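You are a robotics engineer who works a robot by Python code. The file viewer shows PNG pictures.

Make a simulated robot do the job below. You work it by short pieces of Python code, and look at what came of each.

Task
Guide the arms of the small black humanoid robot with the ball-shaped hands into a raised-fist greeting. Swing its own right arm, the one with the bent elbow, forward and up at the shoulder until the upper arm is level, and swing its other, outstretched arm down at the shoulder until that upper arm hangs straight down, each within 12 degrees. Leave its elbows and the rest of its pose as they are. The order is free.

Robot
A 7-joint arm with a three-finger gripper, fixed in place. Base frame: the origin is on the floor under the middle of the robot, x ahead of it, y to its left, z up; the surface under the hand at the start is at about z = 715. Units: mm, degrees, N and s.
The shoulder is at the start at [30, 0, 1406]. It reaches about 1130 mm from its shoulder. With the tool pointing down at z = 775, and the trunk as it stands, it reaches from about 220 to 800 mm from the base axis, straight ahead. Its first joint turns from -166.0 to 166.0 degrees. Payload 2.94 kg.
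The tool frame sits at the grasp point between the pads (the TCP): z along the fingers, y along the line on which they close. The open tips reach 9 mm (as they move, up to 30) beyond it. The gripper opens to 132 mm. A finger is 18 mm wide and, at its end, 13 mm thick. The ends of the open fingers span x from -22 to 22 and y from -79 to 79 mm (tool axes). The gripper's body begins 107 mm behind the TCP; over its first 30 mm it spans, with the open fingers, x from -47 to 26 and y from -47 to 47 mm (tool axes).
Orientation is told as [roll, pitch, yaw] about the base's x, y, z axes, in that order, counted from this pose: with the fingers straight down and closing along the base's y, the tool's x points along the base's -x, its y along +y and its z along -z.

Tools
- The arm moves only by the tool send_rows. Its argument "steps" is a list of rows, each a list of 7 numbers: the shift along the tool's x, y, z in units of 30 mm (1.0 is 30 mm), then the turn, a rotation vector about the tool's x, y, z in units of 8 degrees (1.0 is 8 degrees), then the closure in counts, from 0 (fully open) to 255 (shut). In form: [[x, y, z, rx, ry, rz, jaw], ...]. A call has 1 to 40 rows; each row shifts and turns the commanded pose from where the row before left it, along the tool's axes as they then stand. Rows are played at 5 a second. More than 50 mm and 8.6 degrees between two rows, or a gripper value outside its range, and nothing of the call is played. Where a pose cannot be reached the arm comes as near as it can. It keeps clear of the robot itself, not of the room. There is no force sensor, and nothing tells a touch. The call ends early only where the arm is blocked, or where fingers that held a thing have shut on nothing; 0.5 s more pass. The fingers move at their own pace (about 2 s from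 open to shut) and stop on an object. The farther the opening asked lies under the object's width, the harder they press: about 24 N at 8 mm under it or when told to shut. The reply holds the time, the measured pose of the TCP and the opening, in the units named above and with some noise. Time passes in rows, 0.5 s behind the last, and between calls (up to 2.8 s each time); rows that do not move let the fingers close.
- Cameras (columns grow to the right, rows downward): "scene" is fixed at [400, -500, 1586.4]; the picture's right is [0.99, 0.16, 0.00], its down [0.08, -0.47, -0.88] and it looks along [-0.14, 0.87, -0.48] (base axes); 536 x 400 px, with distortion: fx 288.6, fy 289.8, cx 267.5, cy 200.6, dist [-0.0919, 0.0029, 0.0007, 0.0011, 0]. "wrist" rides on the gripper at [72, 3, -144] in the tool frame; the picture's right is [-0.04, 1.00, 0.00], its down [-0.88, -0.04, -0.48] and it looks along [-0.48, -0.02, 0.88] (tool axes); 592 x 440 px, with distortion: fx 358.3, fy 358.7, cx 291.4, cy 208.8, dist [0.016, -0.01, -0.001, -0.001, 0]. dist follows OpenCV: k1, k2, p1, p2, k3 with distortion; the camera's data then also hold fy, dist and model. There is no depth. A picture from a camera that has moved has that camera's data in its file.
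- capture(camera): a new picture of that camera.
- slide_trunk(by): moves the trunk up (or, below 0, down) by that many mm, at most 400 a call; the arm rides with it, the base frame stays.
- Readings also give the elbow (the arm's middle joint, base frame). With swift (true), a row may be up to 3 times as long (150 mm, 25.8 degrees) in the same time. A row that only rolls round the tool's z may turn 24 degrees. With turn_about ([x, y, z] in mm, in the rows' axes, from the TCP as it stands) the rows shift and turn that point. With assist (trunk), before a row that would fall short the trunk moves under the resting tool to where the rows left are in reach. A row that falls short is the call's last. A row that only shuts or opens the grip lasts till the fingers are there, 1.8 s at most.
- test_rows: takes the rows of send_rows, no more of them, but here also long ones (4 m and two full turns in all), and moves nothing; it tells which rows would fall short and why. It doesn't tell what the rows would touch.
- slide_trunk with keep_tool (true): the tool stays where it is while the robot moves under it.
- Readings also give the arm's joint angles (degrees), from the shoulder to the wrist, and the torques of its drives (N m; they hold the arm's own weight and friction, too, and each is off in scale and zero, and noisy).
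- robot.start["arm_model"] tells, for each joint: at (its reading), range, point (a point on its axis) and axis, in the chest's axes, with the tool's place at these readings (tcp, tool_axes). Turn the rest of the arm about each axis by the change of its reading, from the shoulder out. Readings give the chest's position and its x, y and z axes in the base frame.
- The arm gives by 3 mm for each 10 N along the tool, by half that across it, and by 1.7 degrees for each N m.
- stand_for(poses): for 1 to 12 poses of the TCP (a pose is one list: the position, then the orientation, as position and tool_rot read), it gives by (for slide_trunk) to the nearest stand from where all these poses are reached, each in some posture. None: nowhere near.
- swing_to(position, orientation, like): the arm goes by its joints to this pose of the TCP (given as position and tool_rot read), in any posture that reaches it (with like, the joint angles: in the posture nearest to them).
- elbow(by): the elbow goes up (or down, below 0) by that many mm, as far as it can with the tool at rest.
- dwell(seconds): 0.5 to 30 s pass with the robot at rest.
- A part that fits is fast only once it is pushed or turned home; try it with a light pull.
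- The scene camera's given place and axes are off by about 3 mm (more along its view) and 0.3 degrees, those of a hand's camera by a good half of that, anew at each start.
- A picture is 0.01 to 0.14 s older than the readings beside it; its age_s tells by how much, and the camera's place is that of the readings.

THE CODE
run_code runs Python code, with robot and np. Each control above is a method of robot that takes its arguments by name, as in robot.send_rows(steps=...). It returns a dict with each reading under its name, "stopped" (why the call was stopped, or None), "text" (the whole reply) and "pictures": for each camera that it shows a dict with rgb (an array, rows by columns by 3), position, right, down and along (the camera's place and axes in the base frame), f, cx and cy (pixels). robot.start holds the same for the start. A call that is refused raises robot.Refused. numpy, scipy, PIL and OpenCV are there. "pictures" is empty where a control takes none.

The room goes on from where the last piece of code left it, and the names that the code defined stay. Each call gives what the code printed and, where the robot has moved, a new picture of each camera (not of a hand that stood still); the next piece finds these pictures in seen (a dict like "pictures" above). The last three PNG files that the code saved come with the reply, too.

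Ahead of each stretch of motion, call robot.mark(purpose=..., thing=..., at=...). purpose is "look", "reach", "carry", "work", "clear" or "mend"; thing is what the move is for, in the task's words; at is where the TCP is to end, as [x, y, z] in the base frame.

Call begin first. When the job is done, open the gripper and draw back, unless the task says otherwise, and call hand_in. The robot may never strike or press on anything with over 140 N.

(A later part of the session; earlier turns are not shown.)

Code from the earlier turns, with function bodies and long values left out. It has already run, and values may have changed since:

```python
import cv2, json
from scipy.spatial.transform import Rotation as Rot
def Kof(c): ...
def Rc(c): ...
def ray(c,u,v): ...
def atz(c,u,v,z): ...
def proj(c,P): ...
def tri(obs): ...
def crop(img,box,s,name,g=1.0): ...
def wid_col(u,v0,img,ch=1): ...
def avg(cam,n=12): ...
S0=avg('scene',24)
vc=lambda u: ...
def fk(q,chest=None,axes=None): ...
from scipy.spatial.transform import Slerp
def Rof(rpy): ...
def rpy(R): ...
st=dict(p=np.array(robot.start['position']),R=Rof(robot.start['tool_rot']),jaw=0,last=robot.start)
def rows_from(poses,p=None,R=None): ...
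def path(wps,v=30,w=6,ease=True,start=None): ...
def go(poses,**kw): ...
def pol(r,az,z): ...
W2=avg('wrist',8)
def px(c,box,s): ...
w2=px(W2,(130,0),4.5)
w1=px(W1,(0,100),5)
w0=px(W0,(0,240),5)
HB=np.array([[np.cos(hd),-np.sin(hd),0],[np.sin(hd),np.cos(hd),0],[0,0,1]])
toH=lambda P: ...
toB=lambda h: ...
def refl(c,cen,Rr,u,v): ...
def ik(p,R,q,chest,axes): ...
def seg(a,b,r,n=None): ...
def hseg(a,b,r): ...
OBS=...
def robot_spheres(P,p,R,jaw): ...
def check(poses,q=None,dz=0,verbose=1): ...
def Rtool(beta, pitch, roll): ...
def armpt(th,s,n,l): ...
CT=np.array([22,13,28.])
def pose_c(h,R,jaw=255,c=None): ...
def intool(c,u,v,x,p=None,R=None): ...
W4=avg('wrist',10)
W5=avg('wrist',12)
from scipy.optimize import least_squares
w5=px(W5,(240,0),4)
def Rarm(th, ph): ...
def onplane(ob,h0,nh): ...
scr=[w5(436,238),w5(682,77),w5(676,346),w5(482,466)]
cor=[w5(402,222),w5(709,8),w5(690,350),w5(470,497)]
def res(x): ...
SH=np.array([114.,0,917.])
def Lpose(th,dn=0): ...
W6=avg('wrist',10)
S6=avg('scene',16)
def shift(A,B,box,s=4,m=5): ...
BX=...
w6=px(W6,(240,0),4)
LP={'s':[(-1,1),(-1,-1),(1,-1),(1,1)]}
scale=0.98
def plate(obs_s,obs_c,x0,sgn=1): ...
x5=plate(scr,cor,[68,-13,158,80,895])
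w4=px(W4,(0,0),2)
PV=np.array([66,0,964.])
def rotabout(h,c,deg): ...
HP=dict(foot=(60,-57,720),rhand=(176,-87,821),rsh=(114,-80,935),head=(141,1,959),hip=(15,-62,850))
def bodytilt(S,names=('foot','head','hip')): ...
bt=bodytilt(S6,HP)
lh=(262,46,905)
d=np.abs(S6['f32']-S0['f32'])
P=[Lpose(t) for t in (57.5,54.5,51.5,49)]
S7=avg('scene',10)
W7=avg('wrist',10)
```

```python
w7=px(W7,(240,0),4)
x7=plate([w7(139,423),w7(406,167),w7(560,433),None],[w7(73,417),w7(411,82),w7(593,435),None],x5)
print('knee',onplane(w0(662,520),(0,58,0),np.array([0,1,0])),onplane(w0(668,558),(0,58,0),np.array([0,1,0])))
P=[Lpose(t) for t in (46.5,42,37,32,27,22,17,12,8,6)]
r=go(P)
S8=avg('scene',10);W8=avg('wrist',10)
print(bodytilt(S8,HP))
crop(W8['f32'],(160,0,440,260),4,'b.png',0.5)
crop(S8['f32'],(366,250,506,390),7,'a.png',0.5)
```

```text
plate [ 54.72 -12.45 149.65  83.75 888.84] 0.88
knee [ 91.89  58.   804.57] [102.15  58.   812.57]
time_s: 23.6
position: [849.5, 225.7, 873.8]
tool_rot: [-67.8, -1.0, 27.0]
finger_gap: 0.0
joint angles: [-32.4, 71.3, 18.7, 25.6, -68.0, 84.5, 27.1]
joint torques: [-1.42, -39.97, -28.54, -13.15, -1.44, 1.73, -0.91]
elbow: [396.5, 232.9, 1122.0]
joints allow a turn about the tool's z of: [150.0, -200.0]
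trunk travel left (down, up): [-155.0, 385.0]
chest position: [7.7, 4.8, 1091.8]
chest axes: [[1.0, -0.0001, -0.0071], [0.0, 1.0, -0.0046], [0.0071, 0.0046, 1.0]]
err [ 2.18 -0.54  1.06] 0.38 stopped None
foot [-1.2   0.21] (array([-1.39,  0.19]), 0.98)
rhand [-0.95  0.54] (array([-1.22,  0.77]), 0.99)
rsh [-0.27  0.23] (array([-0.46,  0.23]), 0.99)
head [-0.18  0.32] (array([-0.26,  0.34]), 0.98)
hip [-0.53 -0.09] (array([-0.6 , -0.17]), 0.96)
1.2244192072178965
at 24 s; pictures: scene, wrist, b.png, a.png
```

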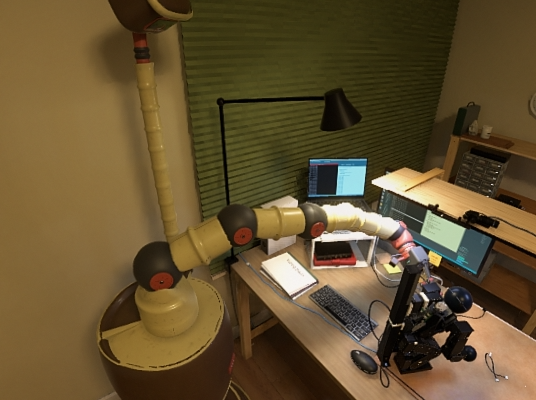

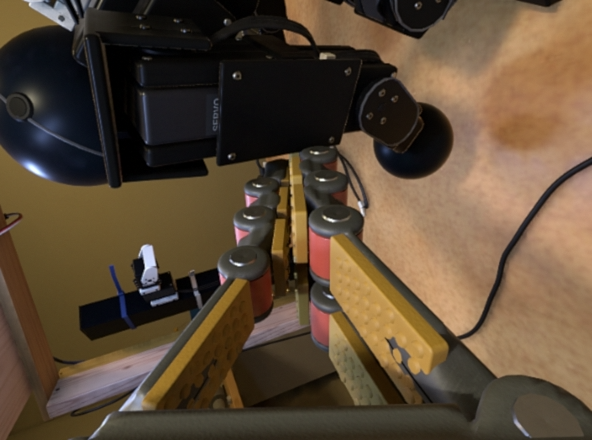

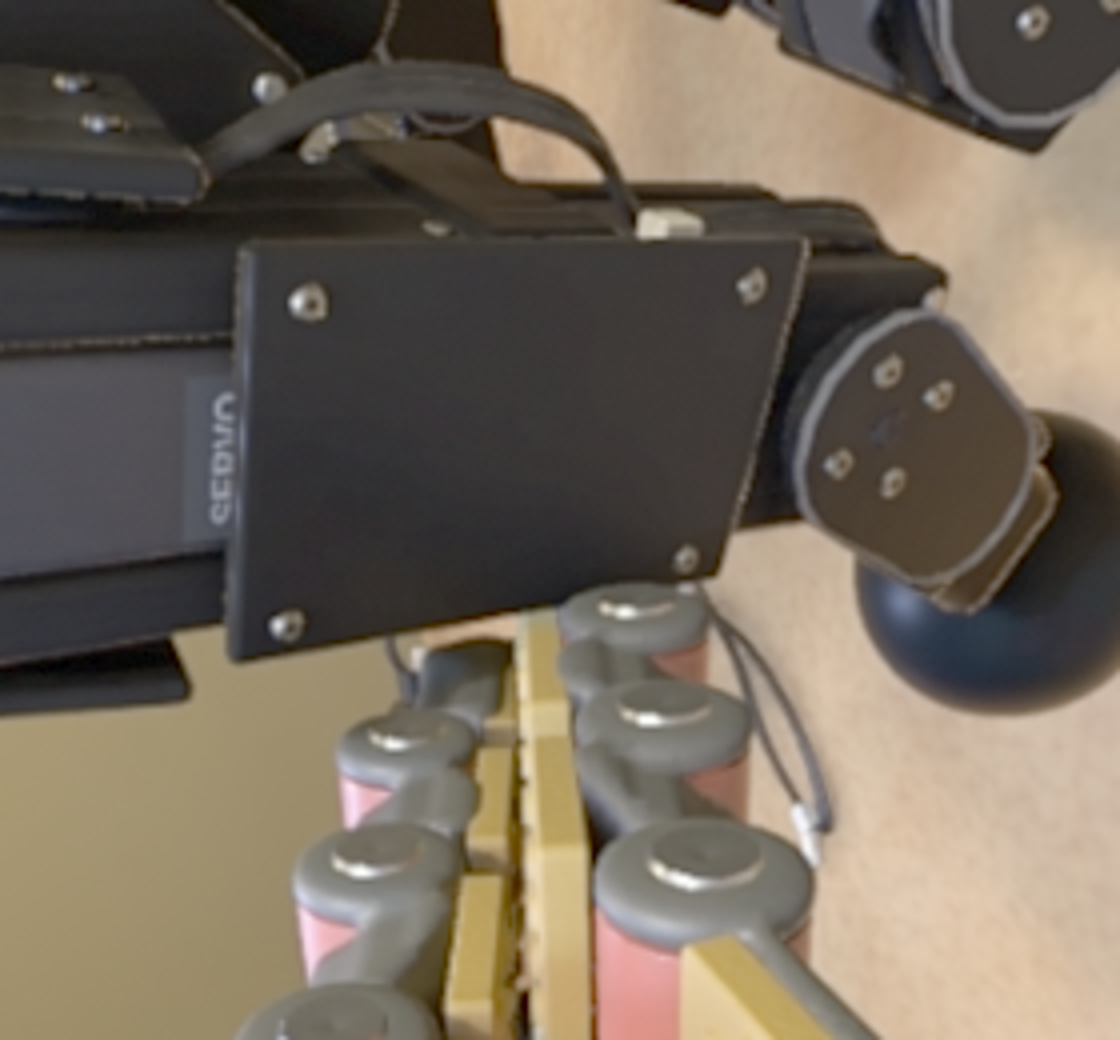

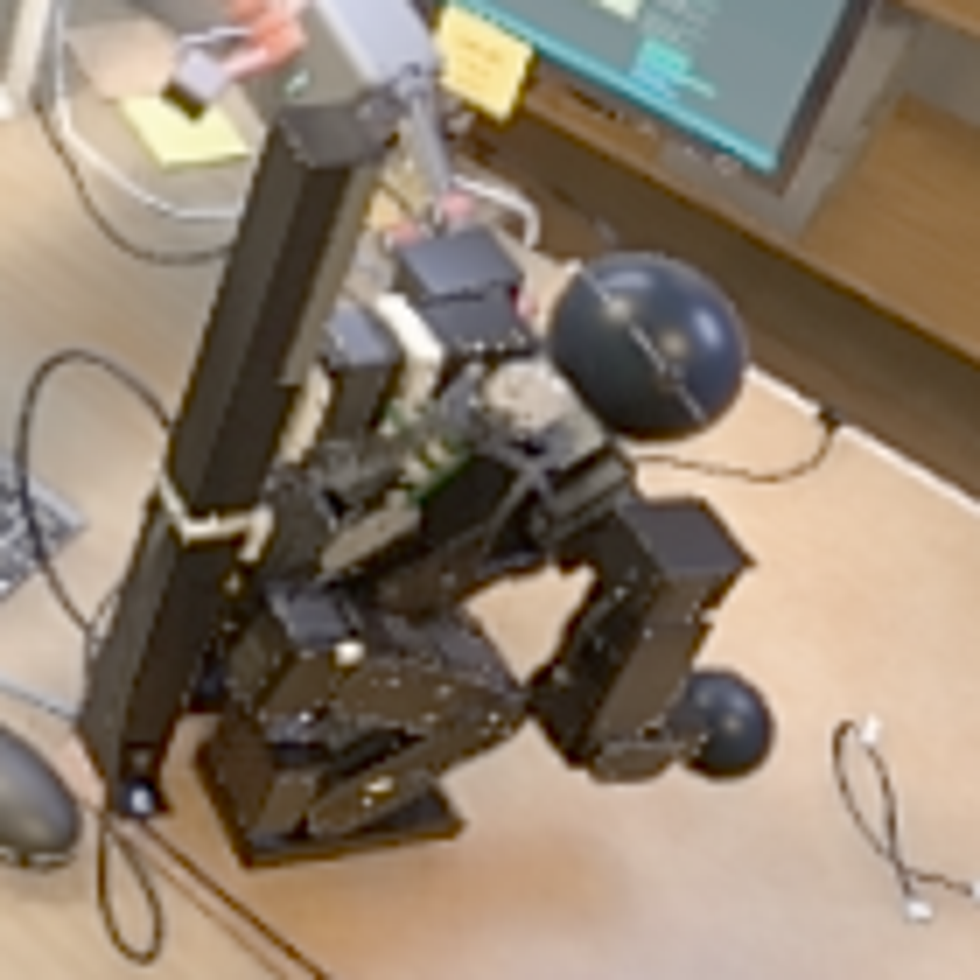

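```python
w8=px(W8,(160,0),4)
x8=plate([w8(287,626),w8(308,302),w8(752,286),w8(686,559)],[w8(240,660),w8(252,243),w8(810,240),w8(720,577)],[10,-12,125,83,868])
def elb(x,obs):
    R_=Rarm(*x[:2]);return [((onplane(o,x[2:5]+R_[:,2]*3,R_[:,2])-x[2:5])@R_).round(1) for o in obs]
print(elb(x8,[w8(888,371),w8(939,394),w8(893,483),w8(839,463)]))
print(elb(x7,[w7(565,570),w7(567,613),w7(497,656),w7(495,614)]))
print(elb(x5,[w5(635,471),w5(620,514),w5(561,540),w5(573,497)]))
R_=Rarm(*x8[:2])
print('elbow',onplane(w8(889,428),x8[2:5]+R_[:,2]*3,R_[:,2]),'servo corner',onplane(w8(945,272),x8[2:5]-R_[:,2]*3,R_[:,2]))
for l in (50,58,64): print('knee',l,[onplane(o,(0,l,0),np.array([0,1,0])) for o in (w8(1040,128),w8(1036,153),w8(782,42))])
print('tip',toH(st['p']+st['R']@CT))
```

```text
plate [  9.25 -13.18 118.96  84.69 872.43] 2.6
[array([45.5, -5.8,  3. ]), array([55.9, -2.5,  3. ]), array([52.8,  8. ,  3. ]), array([42. ,  4.4,  3. ])]
[array([46.8, -6.8,  3. ]), array([57.4, -3.9,  3. ]), array([53.7,  6.4,  3. ]), array([43.5,  3. ,  3. ])]
[array([47.4, -6.9,  3. ]), array([58.4, -4.1,  3. ]), array([54.5,  6.3,  3. ]), array([43.2,  3.6,  3. ])]
elbow [127.63  76.49 825.01] servo corner [113.88  68.57 815.19]
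knee 50 [array([104.92,  50.  , 790.34]), array([107.79,  50.  , 790.09]), array([ 93.34,  50.  , 828.65])]
knee 58 [array([102.64,  58.  , 797.2 ]), array([105.37,  58.  , 796.97]), array([ 91.67,  58.  , 833.53])]
knee 64 [array([100.94,  64.  , 802.36]), array([103.55,  64.  , 802.13]), array([ 90.41,  64.  , 837.19])]
tip [142.34  61.23 850.8 ]
at 24 s; pictures: none, as the robot has not moved
```

```python
dv=HB@np.array([-np.cos(np.radians(5)),0,-np.sin(np.radians(5))-0.2])*8.3
P=[(st['p']+dv*k,st['R'],255) for k in (0.35,0.75,1)]
r=go(P)
S9=avg('scene',10);W9=avg('wrist',10)
print(bodytilt(S9,HP))
crop(W9['f32'],(180,0,460,260),4,'b.png',0.5)
```

```text
time_s: 24.6
position: [840.7, 222.9, 869.2]
tool_rot: [-67.8, -0.9, 27.2]
finger_gap: 0.0
joint angles: [-32.5, 68.7, 21.2, 27.9, -68.1, 83.8, 29.0]
joint torques: [1.19, -40.39, -29.74, -11.46, -1.74, 2.33, -0.8]
elbow: [397.4, 233.5, 1135.1]
joints allow a turn about the tool's z of: [150.0, -200.0]
trunk travel left (down, up): [-155.0, 385.0]
chest position: [7.9, 5.0, 1091.8]
chest axes: [[1.0, 0.0, -0.0073], [0.0, 1.0, -0.0047], [0.0073, 0.0047, 1.0]]
err [-0.84 -0.55 -2.22] 0.22 stopped None
foot [-1.2   0.21] (array([-1.37,  0.18]), 0.98)
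rhand [-0.95  0.54] (array([-1.23,  0.77]), 0.99)
rsh [-0.27  0.23] (array([-0.46,  0.24]), 0.99)
head [-0.18  0.32] (array([-0.27,  0.34]), 0.98)
hip [-0.53 -0.09] (array([-0.6 , -0.17]), 0.96)
1.216671100176378
at 25 s; pictures: scene, wrist, b.png
```

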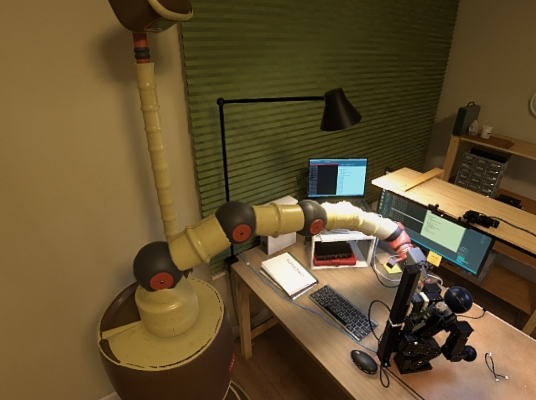

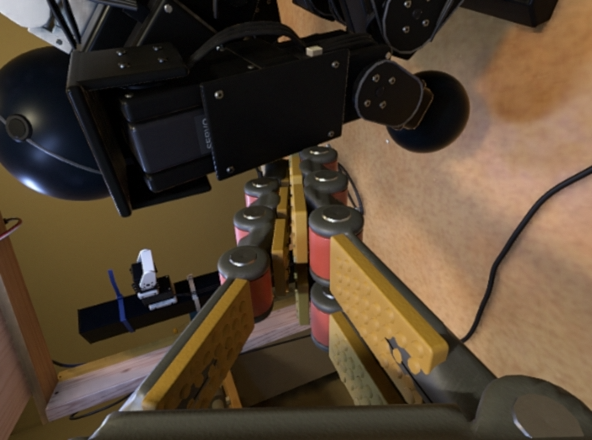

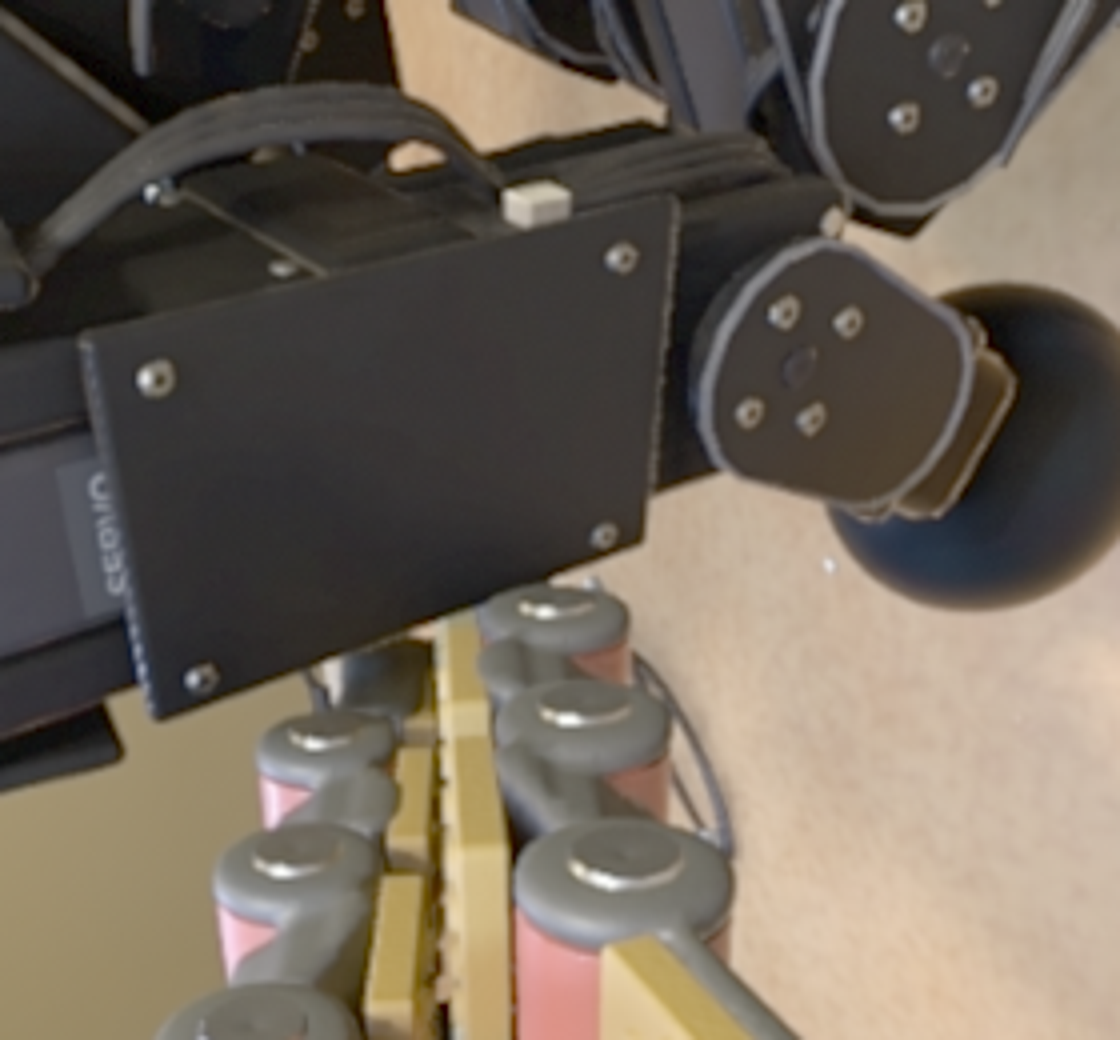

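```python
w9=px(W9,(180,0),4)
x9=plate([w9(202,679),w9(155,379),w9(621,257),w9(604,535)],[w9(160,719),w9(92,331),w9(678,196),w9(644,541)],x8)
print(elb(x9,[w9(784,312),w9(849,322),w9(812,418),w9(749,412)]))
R_=Rarm(*x9[:2]);print('elbow',onplane(w9(799,366),x9[2:5]+R_[:,2]*3,R_[:,2]))
X,e=tri([w9(948,53),w0(663,517)]);print('knee',toH(X),e)
sR=px(S0,(430,305),16)
for l in (-100,-104,-108): print(l,'relbow',onplane(sR(432,835),(0,l,0),np.array([0,1,0])),'plate',onplane(sR(345,808),(0,l,0),np.array([0,1,0])),onplane(sR(618,538),(0,l+6,0),np.array([0,1,0])))
OBS['larm']=np.r_[hseg(armpt(0,-8,0,77),armpt(0,30,0,70),23),hseg(armpt(0,30,0,70),armpt(0,95,0,57),20),hseg((114,57,825),(155,46,775),20)]
OBS['rarm']=np.r_[hseg(armpt(0,-8,0,-77),armpt(0,30,0,-80),23),hseg(armpt(0,30,0,-80),armpt(0,95,0,-87),19),hseg((114,-87,822),(176,-87,821),20)]
OBS['legs']=np.r_[hseg((0,40,825),(85,40,800),26),hseg((0,-40,825),(85,-40,800),26)]
RR0=Rtool(53,10,0);RR1=Rtool(52,0,0)
p0=st['p'];R_=st['R']
rpre=pose_c(armpt(-1,82,-14.3,-93)+[-24,-22,8],RR0)
WT=[(p0+HB@[7,16,6],R_,255),(p0+HB@[8,48,40],Rtool(-66,21,98),255),((825,262,975),Rtool(-42,24,122),255),((795,215,1075),Rtool(-16,36,160),255),((780,140,1180),Rtool(-8,42,176),255),
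    ((790,50,1180),Rtool(2,43,200),255),((820,-15,1080),Rtool(24,38,250),255),((825,-35,940),Rtool(44,24,310),255),rpre]
PT=path(WT,v=32,w=7.6);print(len(PT))
q=check(PT[2:],verbose=4)
slR=Slerp([0,1],Rot.from_matrix([RR0,RR1]))
def Rpose(th,dn=0):
    k=np.clip(th/90,0,1)
    return pose_c(armpt(th,82,-14.3-dn,-93+3*k),slR(k).as_matrix())
PR=[Rpose(t) for t in range(0,91,10)]
q=check(PR,q,verbose=3)
```

```text
plate [ -1.19 -13.18 111.75  82.42 870.27] 3.4
[array([45.2, -5.5,  3. ]), array([56. , -2.1,  3. ]), array([52.6,  8.1,  3. ]), array([42. ,  4.7,  3. ])]
elbow [111.91  74.18 821.92]
knee [ 83.92  67.4  809.  ] [3.1, 3.1]
-100 relbow [ 113.98 -100.    836.14] plate [  89.8  -100.    851.33] [125.68 -94.   909.01]
-104 relbow [ 107.98 -104.    843.84] plate [  84.05 -104.    858.87] [119.65 -98.   915.85]
-108 relbow [ 101.98 -108.    851.54] plate [  78.3  -108.    866.41] [ 113.63 -102.    922.7 ]
38
0 [-36.  53.  32.  37. -75.  74.  39.] 0.1 wrist [ 664.  451. 1018.] elb [ 363.  235. 1204.]
4 [-32.  22.  50.  56. -87.  47.  64.] 0.1 wrist [ 597.  347. 1113.] elb [ 297.  161. 1330.]
8 [-22.   2.  49.  71. -74.  19.  66.] 0.0 wrist [ 574.  212. 1234.] elb [ 230.   76. 1422.]
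12 [-12.  10.  14.  92. -13.  17.  10.] 0.1 wrist [ 577.  114. 1361.] elb [ 196.   32. 1501.]
16 [  4.  11.  15.  87.  42.  29. -28.] 0.0 wrist [ 609.  -43. 1362.] elb [ 216.  -15. 1493.]
20 [ 13.  22.  19.  81.  65.  42. -30.] 0.0 wrist [ 651. -147. 1261.] elb [ 288.  -61. 1442.]
24 [ 18.  34.  18.  75.  71.  56. -15.] 0.0 wrist [ 682. -211. 1162.] elb [ 346. -102. 1381.]
28 [21. 47. 17. 69. 78. 68.  3.] 0.0 wrist [ 699. -254. 1046.] elb [ 393. -138. 1301.]
32 [22. 59. 15. 63. 80. 77. 25.] 0.0 wrist [ 708. -270.  944.] elb [ 424. -157. 1223.]
35 [22. 66. 15. 61. 83. 82. 38.] 0.1 wrist [ 699. -267.  876.] elb [ 434. -161. 1178.]
{('arm', 'lamp'): (35, 5), ('arm', 'shelf'): (48, 1), ('arm', 'stand'): (47, 0), ('hand', 'shelf'): (45, 5), ('hand', 'bar'): (25, 5), ('hand', 'stand'): (44, 0), ('fing', 'shelf'): (61, 10), ('fing', 'bar'): (33, 10), ('fing', 'head'): (62, 4), ('fing', 'back'): (54, 35), ('fing', 'legs'): (36, 35), ('fing', 'larm'): (21, 2), ('fing', 'rarm'): (30, 35)}
0 [19. 68. 14. 59. 85. 81. 39.] 0.0 wrist [ 718. -239.  868.] elb [ 444. -144. 1165.]
3 [17. 75. 10. 51. 89. 82. 44.] 0.0 wrist [ 757. -227.  855.] elb [ 456. -133. 1125.]
6 [16. 80.  7. 44. 91. 83. 49.] 0.0 wrist [ 789. -216.  862.] elb [ 462. -123. 1101.]
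9 [15. 80.  5. 42. 94. 84. 52.] 0.1 wrist [ 804. -209.  884.] elb [ 465. -117. 1104.]
{('hand', 'rarm'): (62, 9), ('fing', 'back'): (49, 0), ('fing', 'legs'): (15, 0), ('fing', 'rarm'): (-27, 4)}
at 25 s; pictures: none, as the robot has not moved
```

```python
rpre=pose_c(armpt(-1,82,-14.3,-91)+[-24,-22,8],RR0)
WT=[(p0+HB@[7,16,6],R_,255),(p0+HB@[6,46,38],Rtool(-65,21,98),255),((815,255,972),Rtool(-42,25,122),255),((772,205,1055),Rtool(-18,40,158),255),((755,135,1140),Rtool(-8,47,176),255),
    ((770,50,1140),Rtool(2,47,202),255),((808,-8,1050),Rtool(24,38,252),255),((822,-22,935),Rtool(43,24,310),255),rpre]
PT=path(WT,v=32,w=7.6);print(len(PT))
q=check(PT[2:],verbose=4)
for p_,Q,j in PT[:5]: print(toH(p_+Q@CT).round(0),toH(p_+Q@[22,21,2]).round(0))
rows=np.array(rows_from(PT));print(np.linalg.norm(rows[:,:3],axis=1).max()*30,np.linalg.norm(rows[:,3:6],axis=1).max()*8)
print(robot.test_rows(steps=rows_from(PT+[Rpose(0),Rpose(45),Rpose(92)]))['text'])
```

```text
36
0 [-36.  52.  33.  38. -75.  73.  40.] 0.3 wrist [ 660.  447. 1014.] elb [ 362.  233. 1207.]
4 [-31.  19.  51.  58. -85.  46.  64.] 0.1 wrist [ 587.  335. 1119.] elb [ 288.  153. 1341.]
8 [-21.   2.  44.  78. -63.  19.  56.] 0.0 wrist [ 563.  199. 1242.] elb [ 221.   69. 1440.]
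12 [-7.  7. 18. 93.  8. 19. -6.] 0.1 wrist [ 575.   67. 1340.] elb [ 195.   19. 1499.]
16 [  8.  12.  22.  85.  51.  33. -29.] 0.0 wrist [ 617.  -79. 1308.] elb [ 239.  -29. 1473.]
20 [ 15.  23.  25.  78.  71.  46. -27.] 0.0 wrist [ 652. -164. 1199.] elb [ 309.  -74. 1414.]
24 [18. 37. 23. 71. 76. 60. -8.] 0.0 wrist [ 684. -219. 1102.] elb [ 366. -112. 1345.]
28 [20. 51. 20. 65. 80. 71. 13.] 0.0 wrist [ 703. -251.  998.] elb [ 407. -141. 1267.]
32 [22. 63. 18. 60. 83. 81. 36.] 0.0 wrist [ 701. -265.  890.] elb [ 431. -158. 1186.]
33 [22. 64. 18. 59. 84. 82. 38.] 0.1 wrist [ 699. -265.  876.] elb [ 432. -160. 1176.]
{('arm', 'lamp'): (39, 5), ('arm', 'shelf'): (53, 1), ('arm', 'stand'): (48, 0), ('hand', 'shelf'): (57, 2), ('hand', 'bar'): (39, 5), ('hand', 'post'): (57, 8), ('hand', 'stand'): (45, 0), ('fing', 'post'): (54, 12), ('fing', 'head'): (57, 4), ('fing', 'back'): (52, 33), ('fing', 'legs'): (34, 33), ('fing', 'larm'): (13, 2), ('fing', 'rarm'): (23, 29)}
[140.  75. 851.] [134. 102. 854.]
[146.  97. 868.] [138. 123. 870.]
[146. 105. 887.] [135. 130. 889.]
[145. 106. 903.] [132. 130. 906.]
[142. 106. 919.] [128. 128. 924.]
36.649051592780786 7.583764047019079
every row is in reach
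at 25 s; pictures: scene, wrist
```

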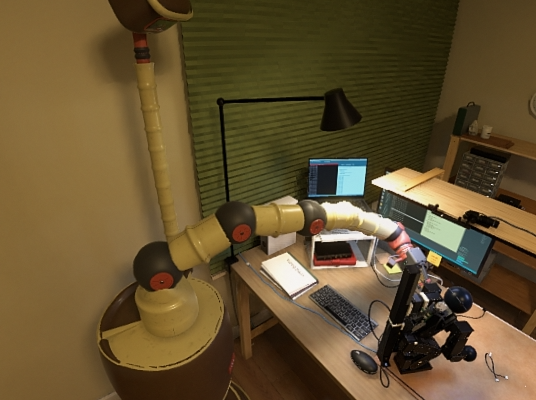

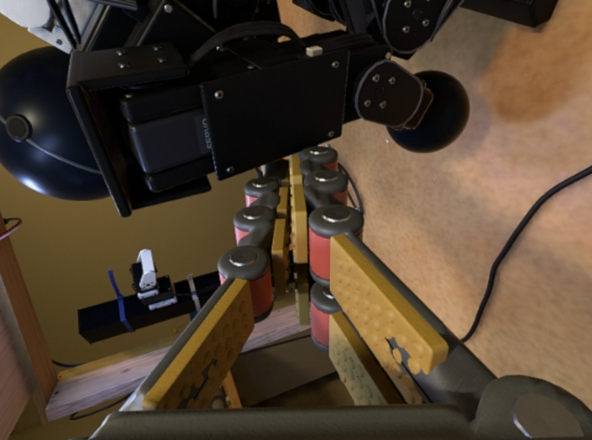

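```python
robot.mark(purpose="clear",thing="the humanoid's lowered left arm",at=[float(x) for x in PT[2][0]])
r=go(PT[:3])
S10=avg('scene',10);W10=avg('wrist',10)
print(bodytilt(S10,HP))
crop(W10['f32'],(220,0,500,200),4,'b.png',0.5)
```

```text
time_s: 26.1
position: [832.6, 269.4, 913.8]
tool_rot: [-68.6, -9.1, 38.9]
finger_gap: 0.0
joint angles: [-35.6, 53.0, 31.0, 39.4, -75.6, 73.1, 40.0]
joint torques: [-2.01, -37.93, -27.94, -14.31, -2.17, 0.8, -0.87]
elbow: [361.3, 237.7, 1210.5]
joints allow a turn about the tool's z of: [140.0, -210.0]
trunk travel left (down, up): [-155.0, 385.0]
chest position: [7.1, 3.9, 1092.5]
chest axes: [[1.0, 0.0, -0.0058], [-0.0001, 1.0, -0.0043], [0.0058, 0.0043, 1.0]]
err [0.1  0.73 1.49] 0.5 stopped None
foot [-1.2   0.21] (array([-1.37,  0.18]), 0.98)
rhand [-0.95  0.54] (array([-1.23,  0.77]), 0.99)
rsh [-0.27  0.23] (array([-0.46,  0.23]), 0.99)
head [-0.18  0.32] (array([-0.28,  0.34]), 0.98)
hip [-0.53 -0.09] (array([-0.59, -0.17]), 0.96)
1.2195274403942788
at 26 s; pictures: scene, wrist, b.png
```

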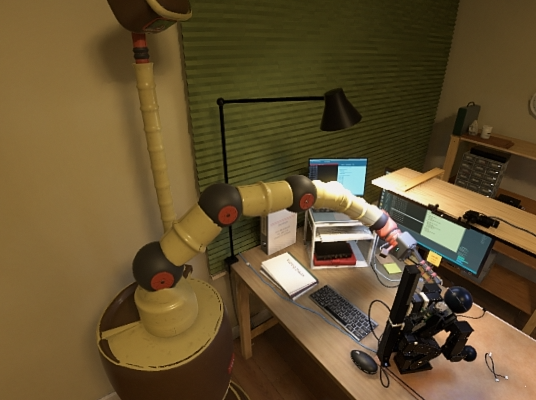

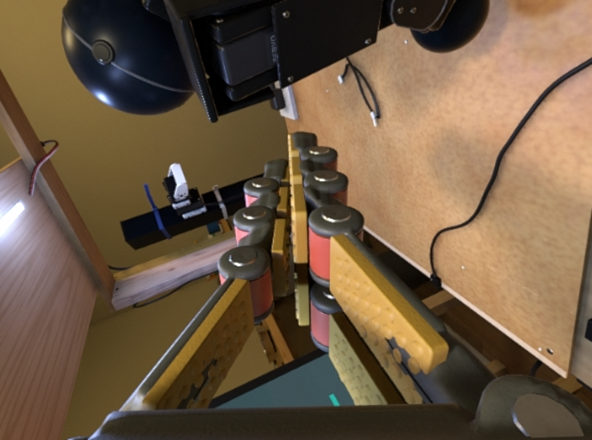

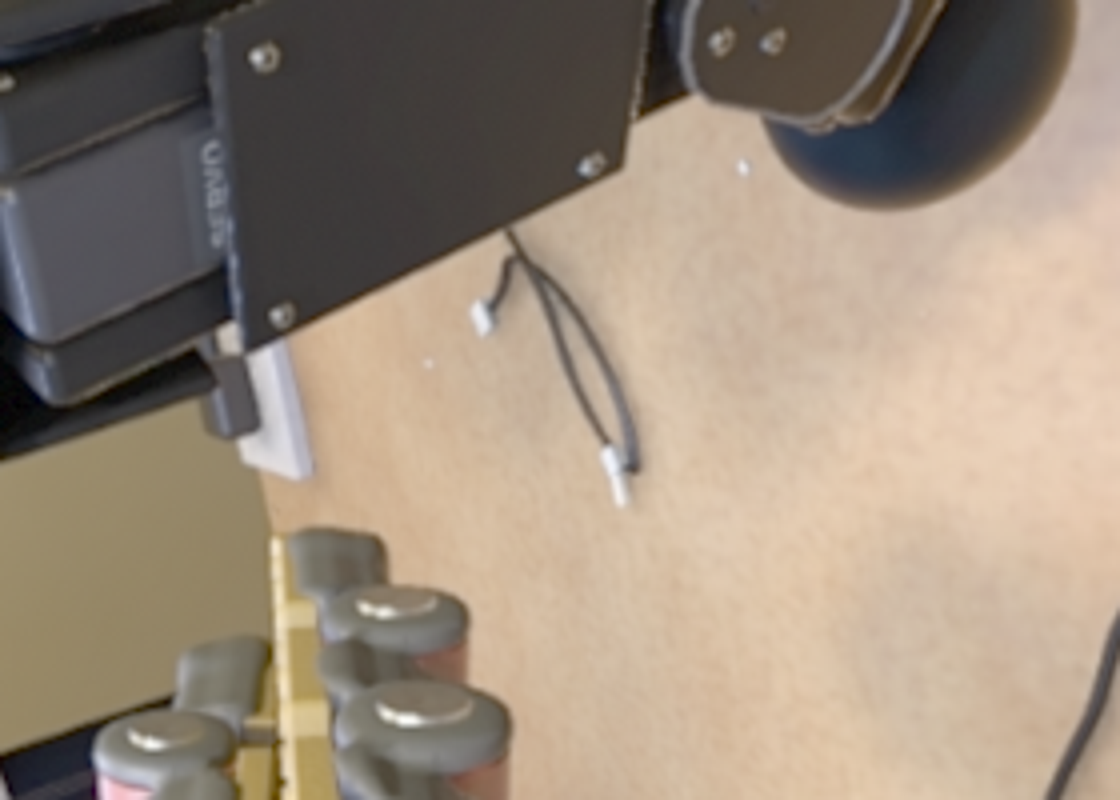

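```python
w10=px(W10,(220,0),4)
A_=[tri([w9(202,679),w10(281,315)]),tri([w9(155,379),w10(262,56)]),tri([w9(604,535),w10(591,165)])]
for X,e in A_: print(toH(X),e)
d=toH(A_[2][0])-toH(A_[0][0]);th_=np.degrees(np.arctan2(d[0],-d[2]));print(th_,np.degrees(np.arcsin(d[1]/np.linalg.norm(d))))
if abs(th_)<5:
    robot.mark(purpose="reach",thing="the humanoid's right arm, the one with the bent elbow",at=[float(x) for x in rpre[0]])
    r=go(PT[3:])
    S11=avg('scene',10);W11=avg('wrist',12)
    crop(W11['f32'],(0,0,592,440),2,'a.png',0.5)
    crop(W11['f32'],(220,0,460,260),4,'b.png',0.5)
```

```text
[123.52  94.23 895.6 ] [0.0, 0.0]
[ 95.65  94.53 896.7 ] [0.0, 0.0]
[121.61  85.62 850.9 ] [0.0, 0.0]
-2.453063002839343 -10.88505783629988
time_s: 33.2
position: [794.7, -15.2, 825.8]
tool_rot: [-2.4, 80.2, -113.6]
finger_gap: 0.0
joint angles: [21.5, 64.3, 17.9, 60.2, 84.0, 82.4, 37.9]
joint torques: [-0.02, -37.96, -27.11, -10.0, 1.5, 1.47, -0.82]
elbow: [428.1, -154.9, 1180.0]
joints allow a turn about the tool's z of: [130.0, -220.0]
trunk travel left (down, up): [-155.0, 385.0]
chest position: [7.4, -1.4, 1093.0]
chest axes: [[1.0, 0.0, -0.0066], [0.0, 1.0, 0.001], [0.0066, -0.001, 1.0]]
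err [-3.56 -1.62 -0.66] 0.46 stopped None
at 33 s; pictures: scene, wrist, a.png, b.png
```

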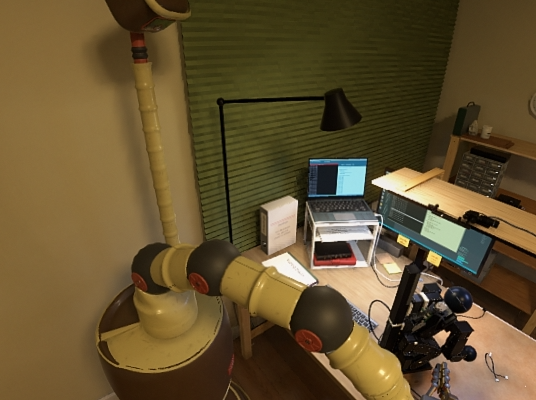

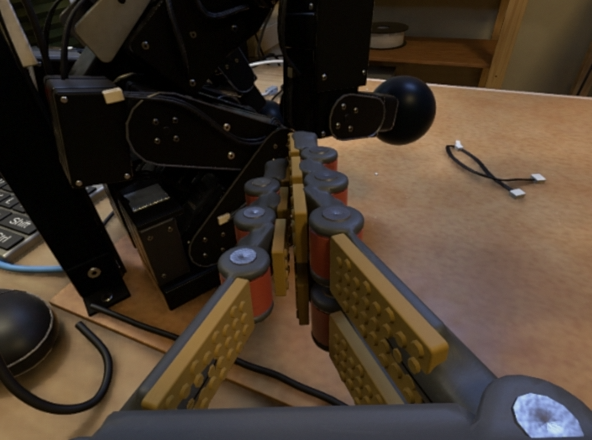

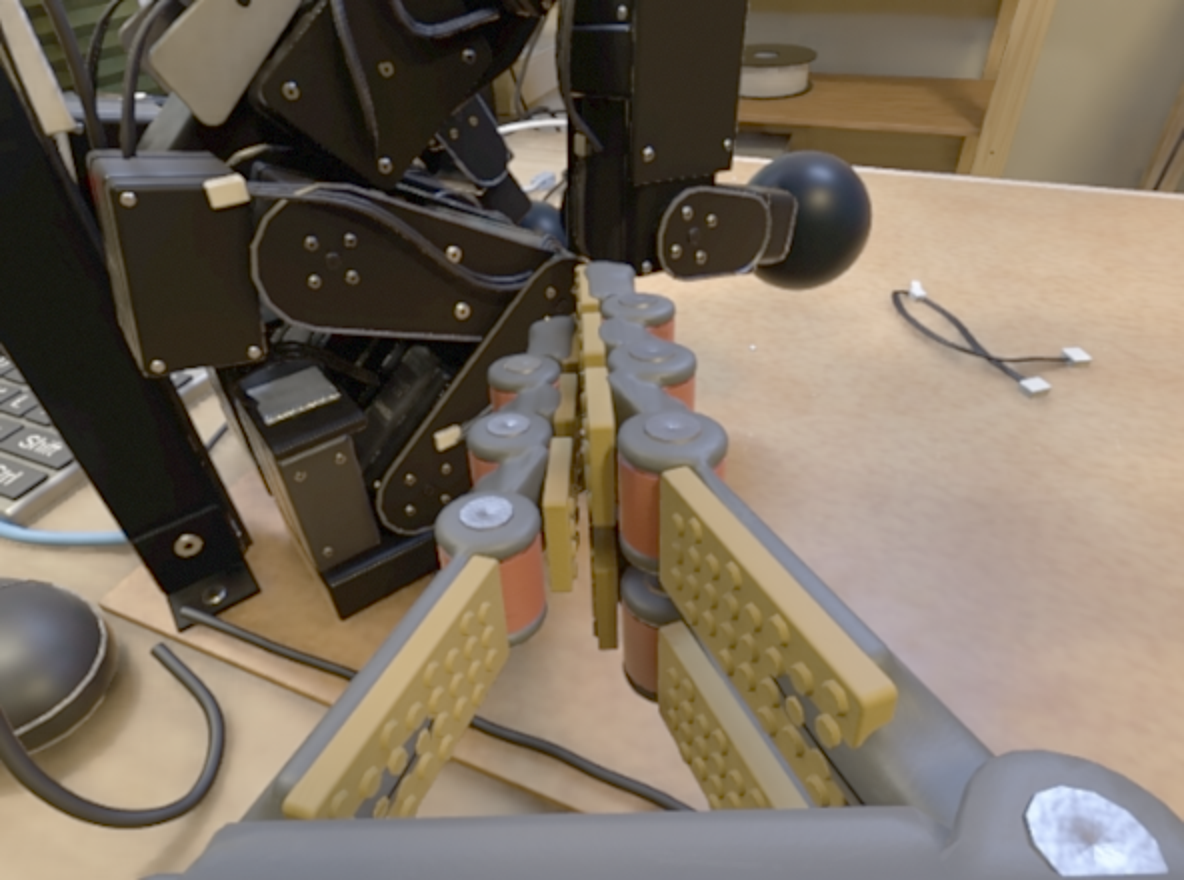

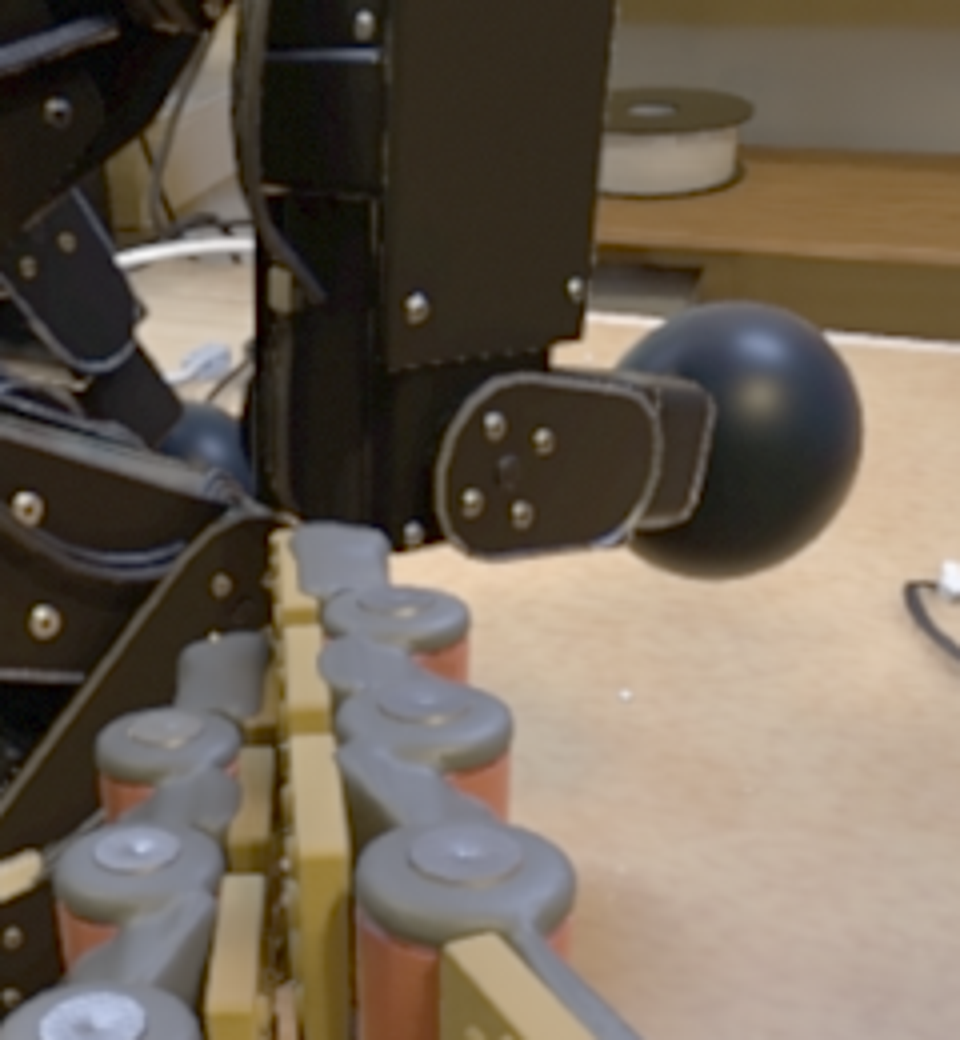

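```python
w11=px(W11,(220,0),4);s11=px(S11,(366,250),7)
print(bodytilt(S11,('rhand','rsh','head','hip')))
X,e=tri([w11(725,440),s11(720,723)]);print('rhand',toH(X),e)
o,d1=ray(*w11(738,302));o,d2=ray(*w11(714,578));print('ball dia',np.linalg.norm(d1-d2)*np.linalg.norm(X-o))
o,d1=ray(*w2(752,926));o,d2=ray(*w2(870,926));print('L ball dia',np.linalg.norm(d1-d2)*np.linalg.norm(o-[959,215,905]))
X,e=tri([(W11,114,96),s11(348,651)]);print('hipconn',toH(X),e)
ey=np.array([0,1.,0])
for l in (-97,-101,-105):
    print(l,'plate',[onplane(o,(0,l,0),ey).round(1) for o in (w11(390,371),w11(582,340),w11(390,5),w11(614,5),w11(416,307),w11(576,289))],'elbow',onplane(w11(508,470),(0,l-3,0),ey))
for l in (-60,-64,-68): print(l,'knee',onplane(w11(242,612),(0,l,0),ey))
print('tip',toH(st['p']+st['R']@CT))
crop(W11['f32'],(250,0,400,170),6,'b.png',0.35)
```

```text
rhand [-0.95  0.54] (array([-1.22,  0.76]), 0.99)
rsh [-0.27  0.23] (array([-0.46,  0.24]), 0.99)
head [-0.18  0.32] (array([-0.28,  0.33]), 0.98)
hip [-0.53 -0.09] (array([-0.6 , -0.17]), 0.96)
1.2872668305486936
rhand [177.33 -84.37 812.8 ] [0.8, 0.8]
ball dia 47.76331197062238
L ball dia 43.58528285240482
hipconn [  1.43 -50.39 861.8 ] [0.6, 0.6]
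-97 plate [array([ 87.9, -97. , 852.6]), array([124.2, -97. , 847.4]), array([ 88.2, -97. , 893.9]), array([125.3, -97. , 889.1]), array([ 92.3, -97. , 859.7]), array([122.1, -97. , 855. ])] elbow [ 107.37 -100.    833.89]
-101 plate [array([  84.4, -101. ,  854.6]), array([ 119.7, -101. ,  849.5]), array([  84.7, -101. ,  894.6]), array([ 120.8, -101. ,  890. ]), array([  88.7, -101. ,  861.5]), array([ 117.7, -101. ,  856.9])] elbow [ 103.28 -104.    836.45]
-105 plate [array([  81. , -105. ,  856.5]), array([ 115.2, -105. ,  851.6]), array([  81.3, -105. ,  895.4]), array([ 116.2, -105. ,  890.9]), array([  85.2, -105. ,  863.2]), array([ 113.3, -105. ,  858.8])] elbow [  99.18 -108.    839.  ]
-60 knee [ 86.72 -60.   802.27]
-64 knee [ 84.02 -64.   804.96]
-68 knee [ 81.32 -68.   807.65]
tip [  70.47 -113.73  842.62]
at 33 s; pictures: b.png
```

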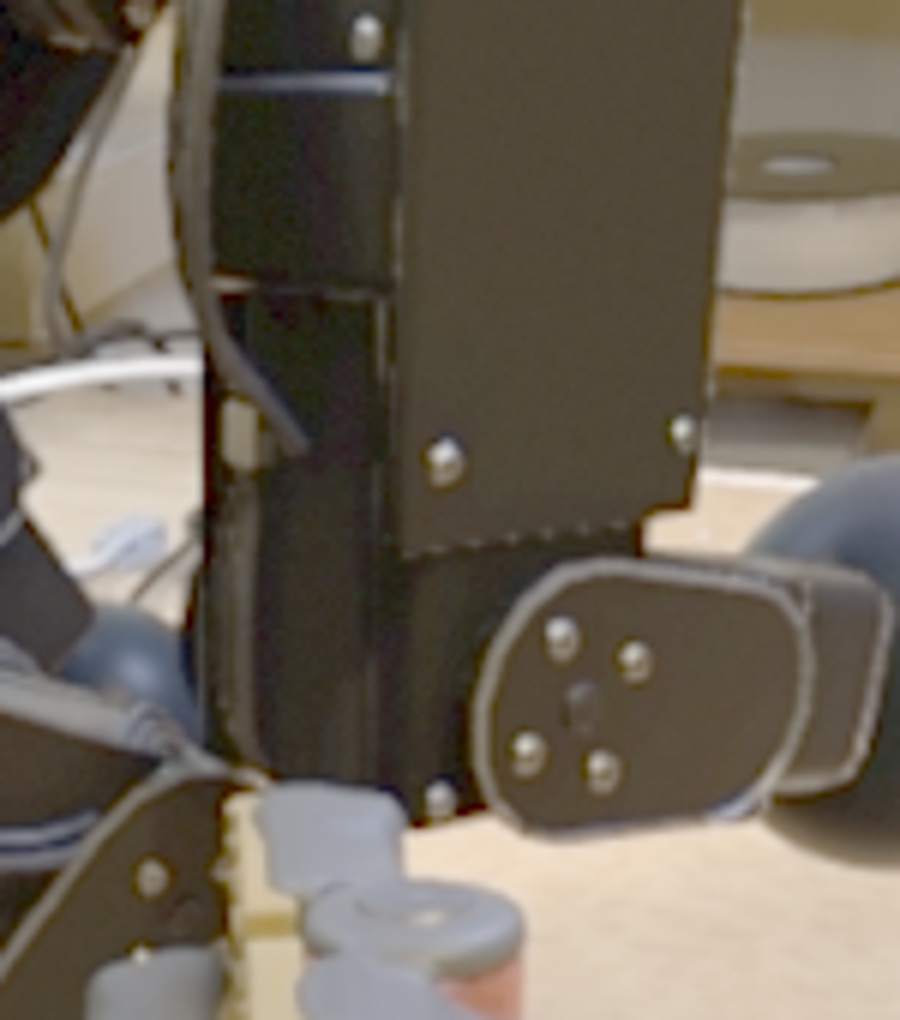

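```python
def linedist(c,A,B,uv):
    a,b=proj(c,[toB(A),toB(B)]);d=(b-a)/np.linalg.norm(b-a);e=np.array(uv)-a;return d[0]*e[1]-d[1]*e[0]
def fitR(pts,lines,x0,sc=0.98):
    def res(x):
        R=Rarm(x[0],x[1]);T=lambda a:x[2:5]+sc*R@np.array(a,float);out=[]
        for a,ob in pts: out+=list(proj(ob[0],toB(T(a)))[0]-ob[1:])
        for a,b,ob in lines: out.append(linedist(ob[0],T(a),T(b),ob[1:]))
        return out
    f=least_squares(res,x0);R=Rarm(*f.x[:2]);print(f.x,round(np.abs(f.fun).max(),2),'shoulder',f.x[2:5]+R@[-45,0,18]);return f.x
pts=[((25.34,-15.12,-.5),w11(416,307)),((25.34,15.12,-.5),w11(576,289)),((31.4,-18.35,0),w11(390,371)),((31.4,18.35,0),w11(582,340)),((50,0,-3),w11(508,470))]
lines=[((-10,-18.35,0),(31,-18.35,0),w11(391,5)),((-10,18.35,0),(31,18.35,0),w11(615,5))]
for sc in (0.98,0.94): xr=fitR(pts,lines,[-5,-10,110,-98,872],sc)
print([((onplane(o,xr[2:5]-Rarm(*xr[:2])[:,2]*3,Rarm(*xr[:2])[:,2])-xr[2:5])@Rarm(*xr[:2])).round(1) for o in (w11(494,425),w11(543,441),w11(521,514),w11(471,502))])
w2b=px(W2,(170,100),12)
# back outer corners of the plate as seen from above at the start
for z in (845,900): print(z,toH(atz(*w2b(296,262),z)),toH(atz(*w2b(252,305),z)),toH(atz(*w2b(418,200),z)))
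print(toH(tri([w2b(296,262),w11(390,371)])[0]))
print(toH(tri([w2b(645,768),w11(725,440)])[0]))
```

```text
[ -7.36  -7.23 109.36 -94.23 881.91] 3.68 shoulder [114.79 -70.71 923.94]
[  -7.36   -7.23  103.57 -100.04  883.51] 3.68 shoulder [109.01 -76.52 925.54]
[array([38.7, -2.4, -3. ]), array([42.3,  7.1, -3. ]), array([51.6,  3.6, -3. ]), array([48.2, -6.1, -3. ])]
845 [ 85.13 -95.76 845.  ] [  88.66 -104.07  845.  ] [ 82.54 -76.36 845.  ]
900 [ 75.87 -77.11 900.  ] [ 79.07 -84.65 900.  ] [ 73.52 -59.53 900.  ]
[ 86.24 -95.18 851.6 ]
[175.88 -88.01 815.  ]
at 33 s; pictures: none, as the robot has not moved
```

```python
def Rpose(th,dn=0,dl=0):
    k=np.clip(th/90,0,1)
    return pose_c(armpt(th,71+3*k,-14.3-dn,-85+2*k+dl),slR(k).as_matrix())
P=path([Rpose(-5,6,-3)],v=10)+[Rpose(t) for t in (-6,-2,2,6,9)]
robot.mark(purpose="work",thing="the humanoid's right arm: swing it forward and up at the shoulder",at=[float(x) for x in Rpose(90)[0]])
r=go(P)
S12=avg('scene',10);W12=avg('wrist',10)
print(bodytilt(S12,('foot','head','hip')))
print('tip',toH(st['p']+st['R']@CT))
crop(W12['f32'],(220,0,480,260),4,'b.png',0.45)
crop(S12['f32'],(366,250,506,390),7,'a.png',0.5)
```

```text
time_s: 35.6
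position: [824.9, 23.0, 826.0]
tool_rot: [0.0, 80.7, -111.4]
finger_gap: 0.0
joint angles: [17.9, 66.8, 16.5, 56.9, 86.9, 80.7, 39.9]
joint torques: [-2.88, -39.49, -27.71, -10.85, 1.83, 0.83, -0.84]
elbow: [441.7, -132.5, 1164.7]
joints allow a turn about the tool's z of: [130.0, -220.0]
trunk travel left (down, up): [-155.0, 385.0]
chest position: [6.9, -1.5, 1093.0]
chest axes: [[1.0, 0.0, -0.0061], [0.0, 1.0, 0.0011], [0.0061, -0.0011, 1.0]]
err [-1.12 -0.88 -0.99] 0.32 stopped None
foot [-1.2   0.21] (array([ 8., -8.]), -1)
head [-0.18  0.32] (array([-0.12,  0.09]), 0.99)
hip [-0.53 -0.09] (array([-0.15, -0.1 ]), 0.96)
-5.815735332754252
tip [109.8  -85.33 843.19]
at 36 s; pictures: scene, wrist, b.png, a.png
```

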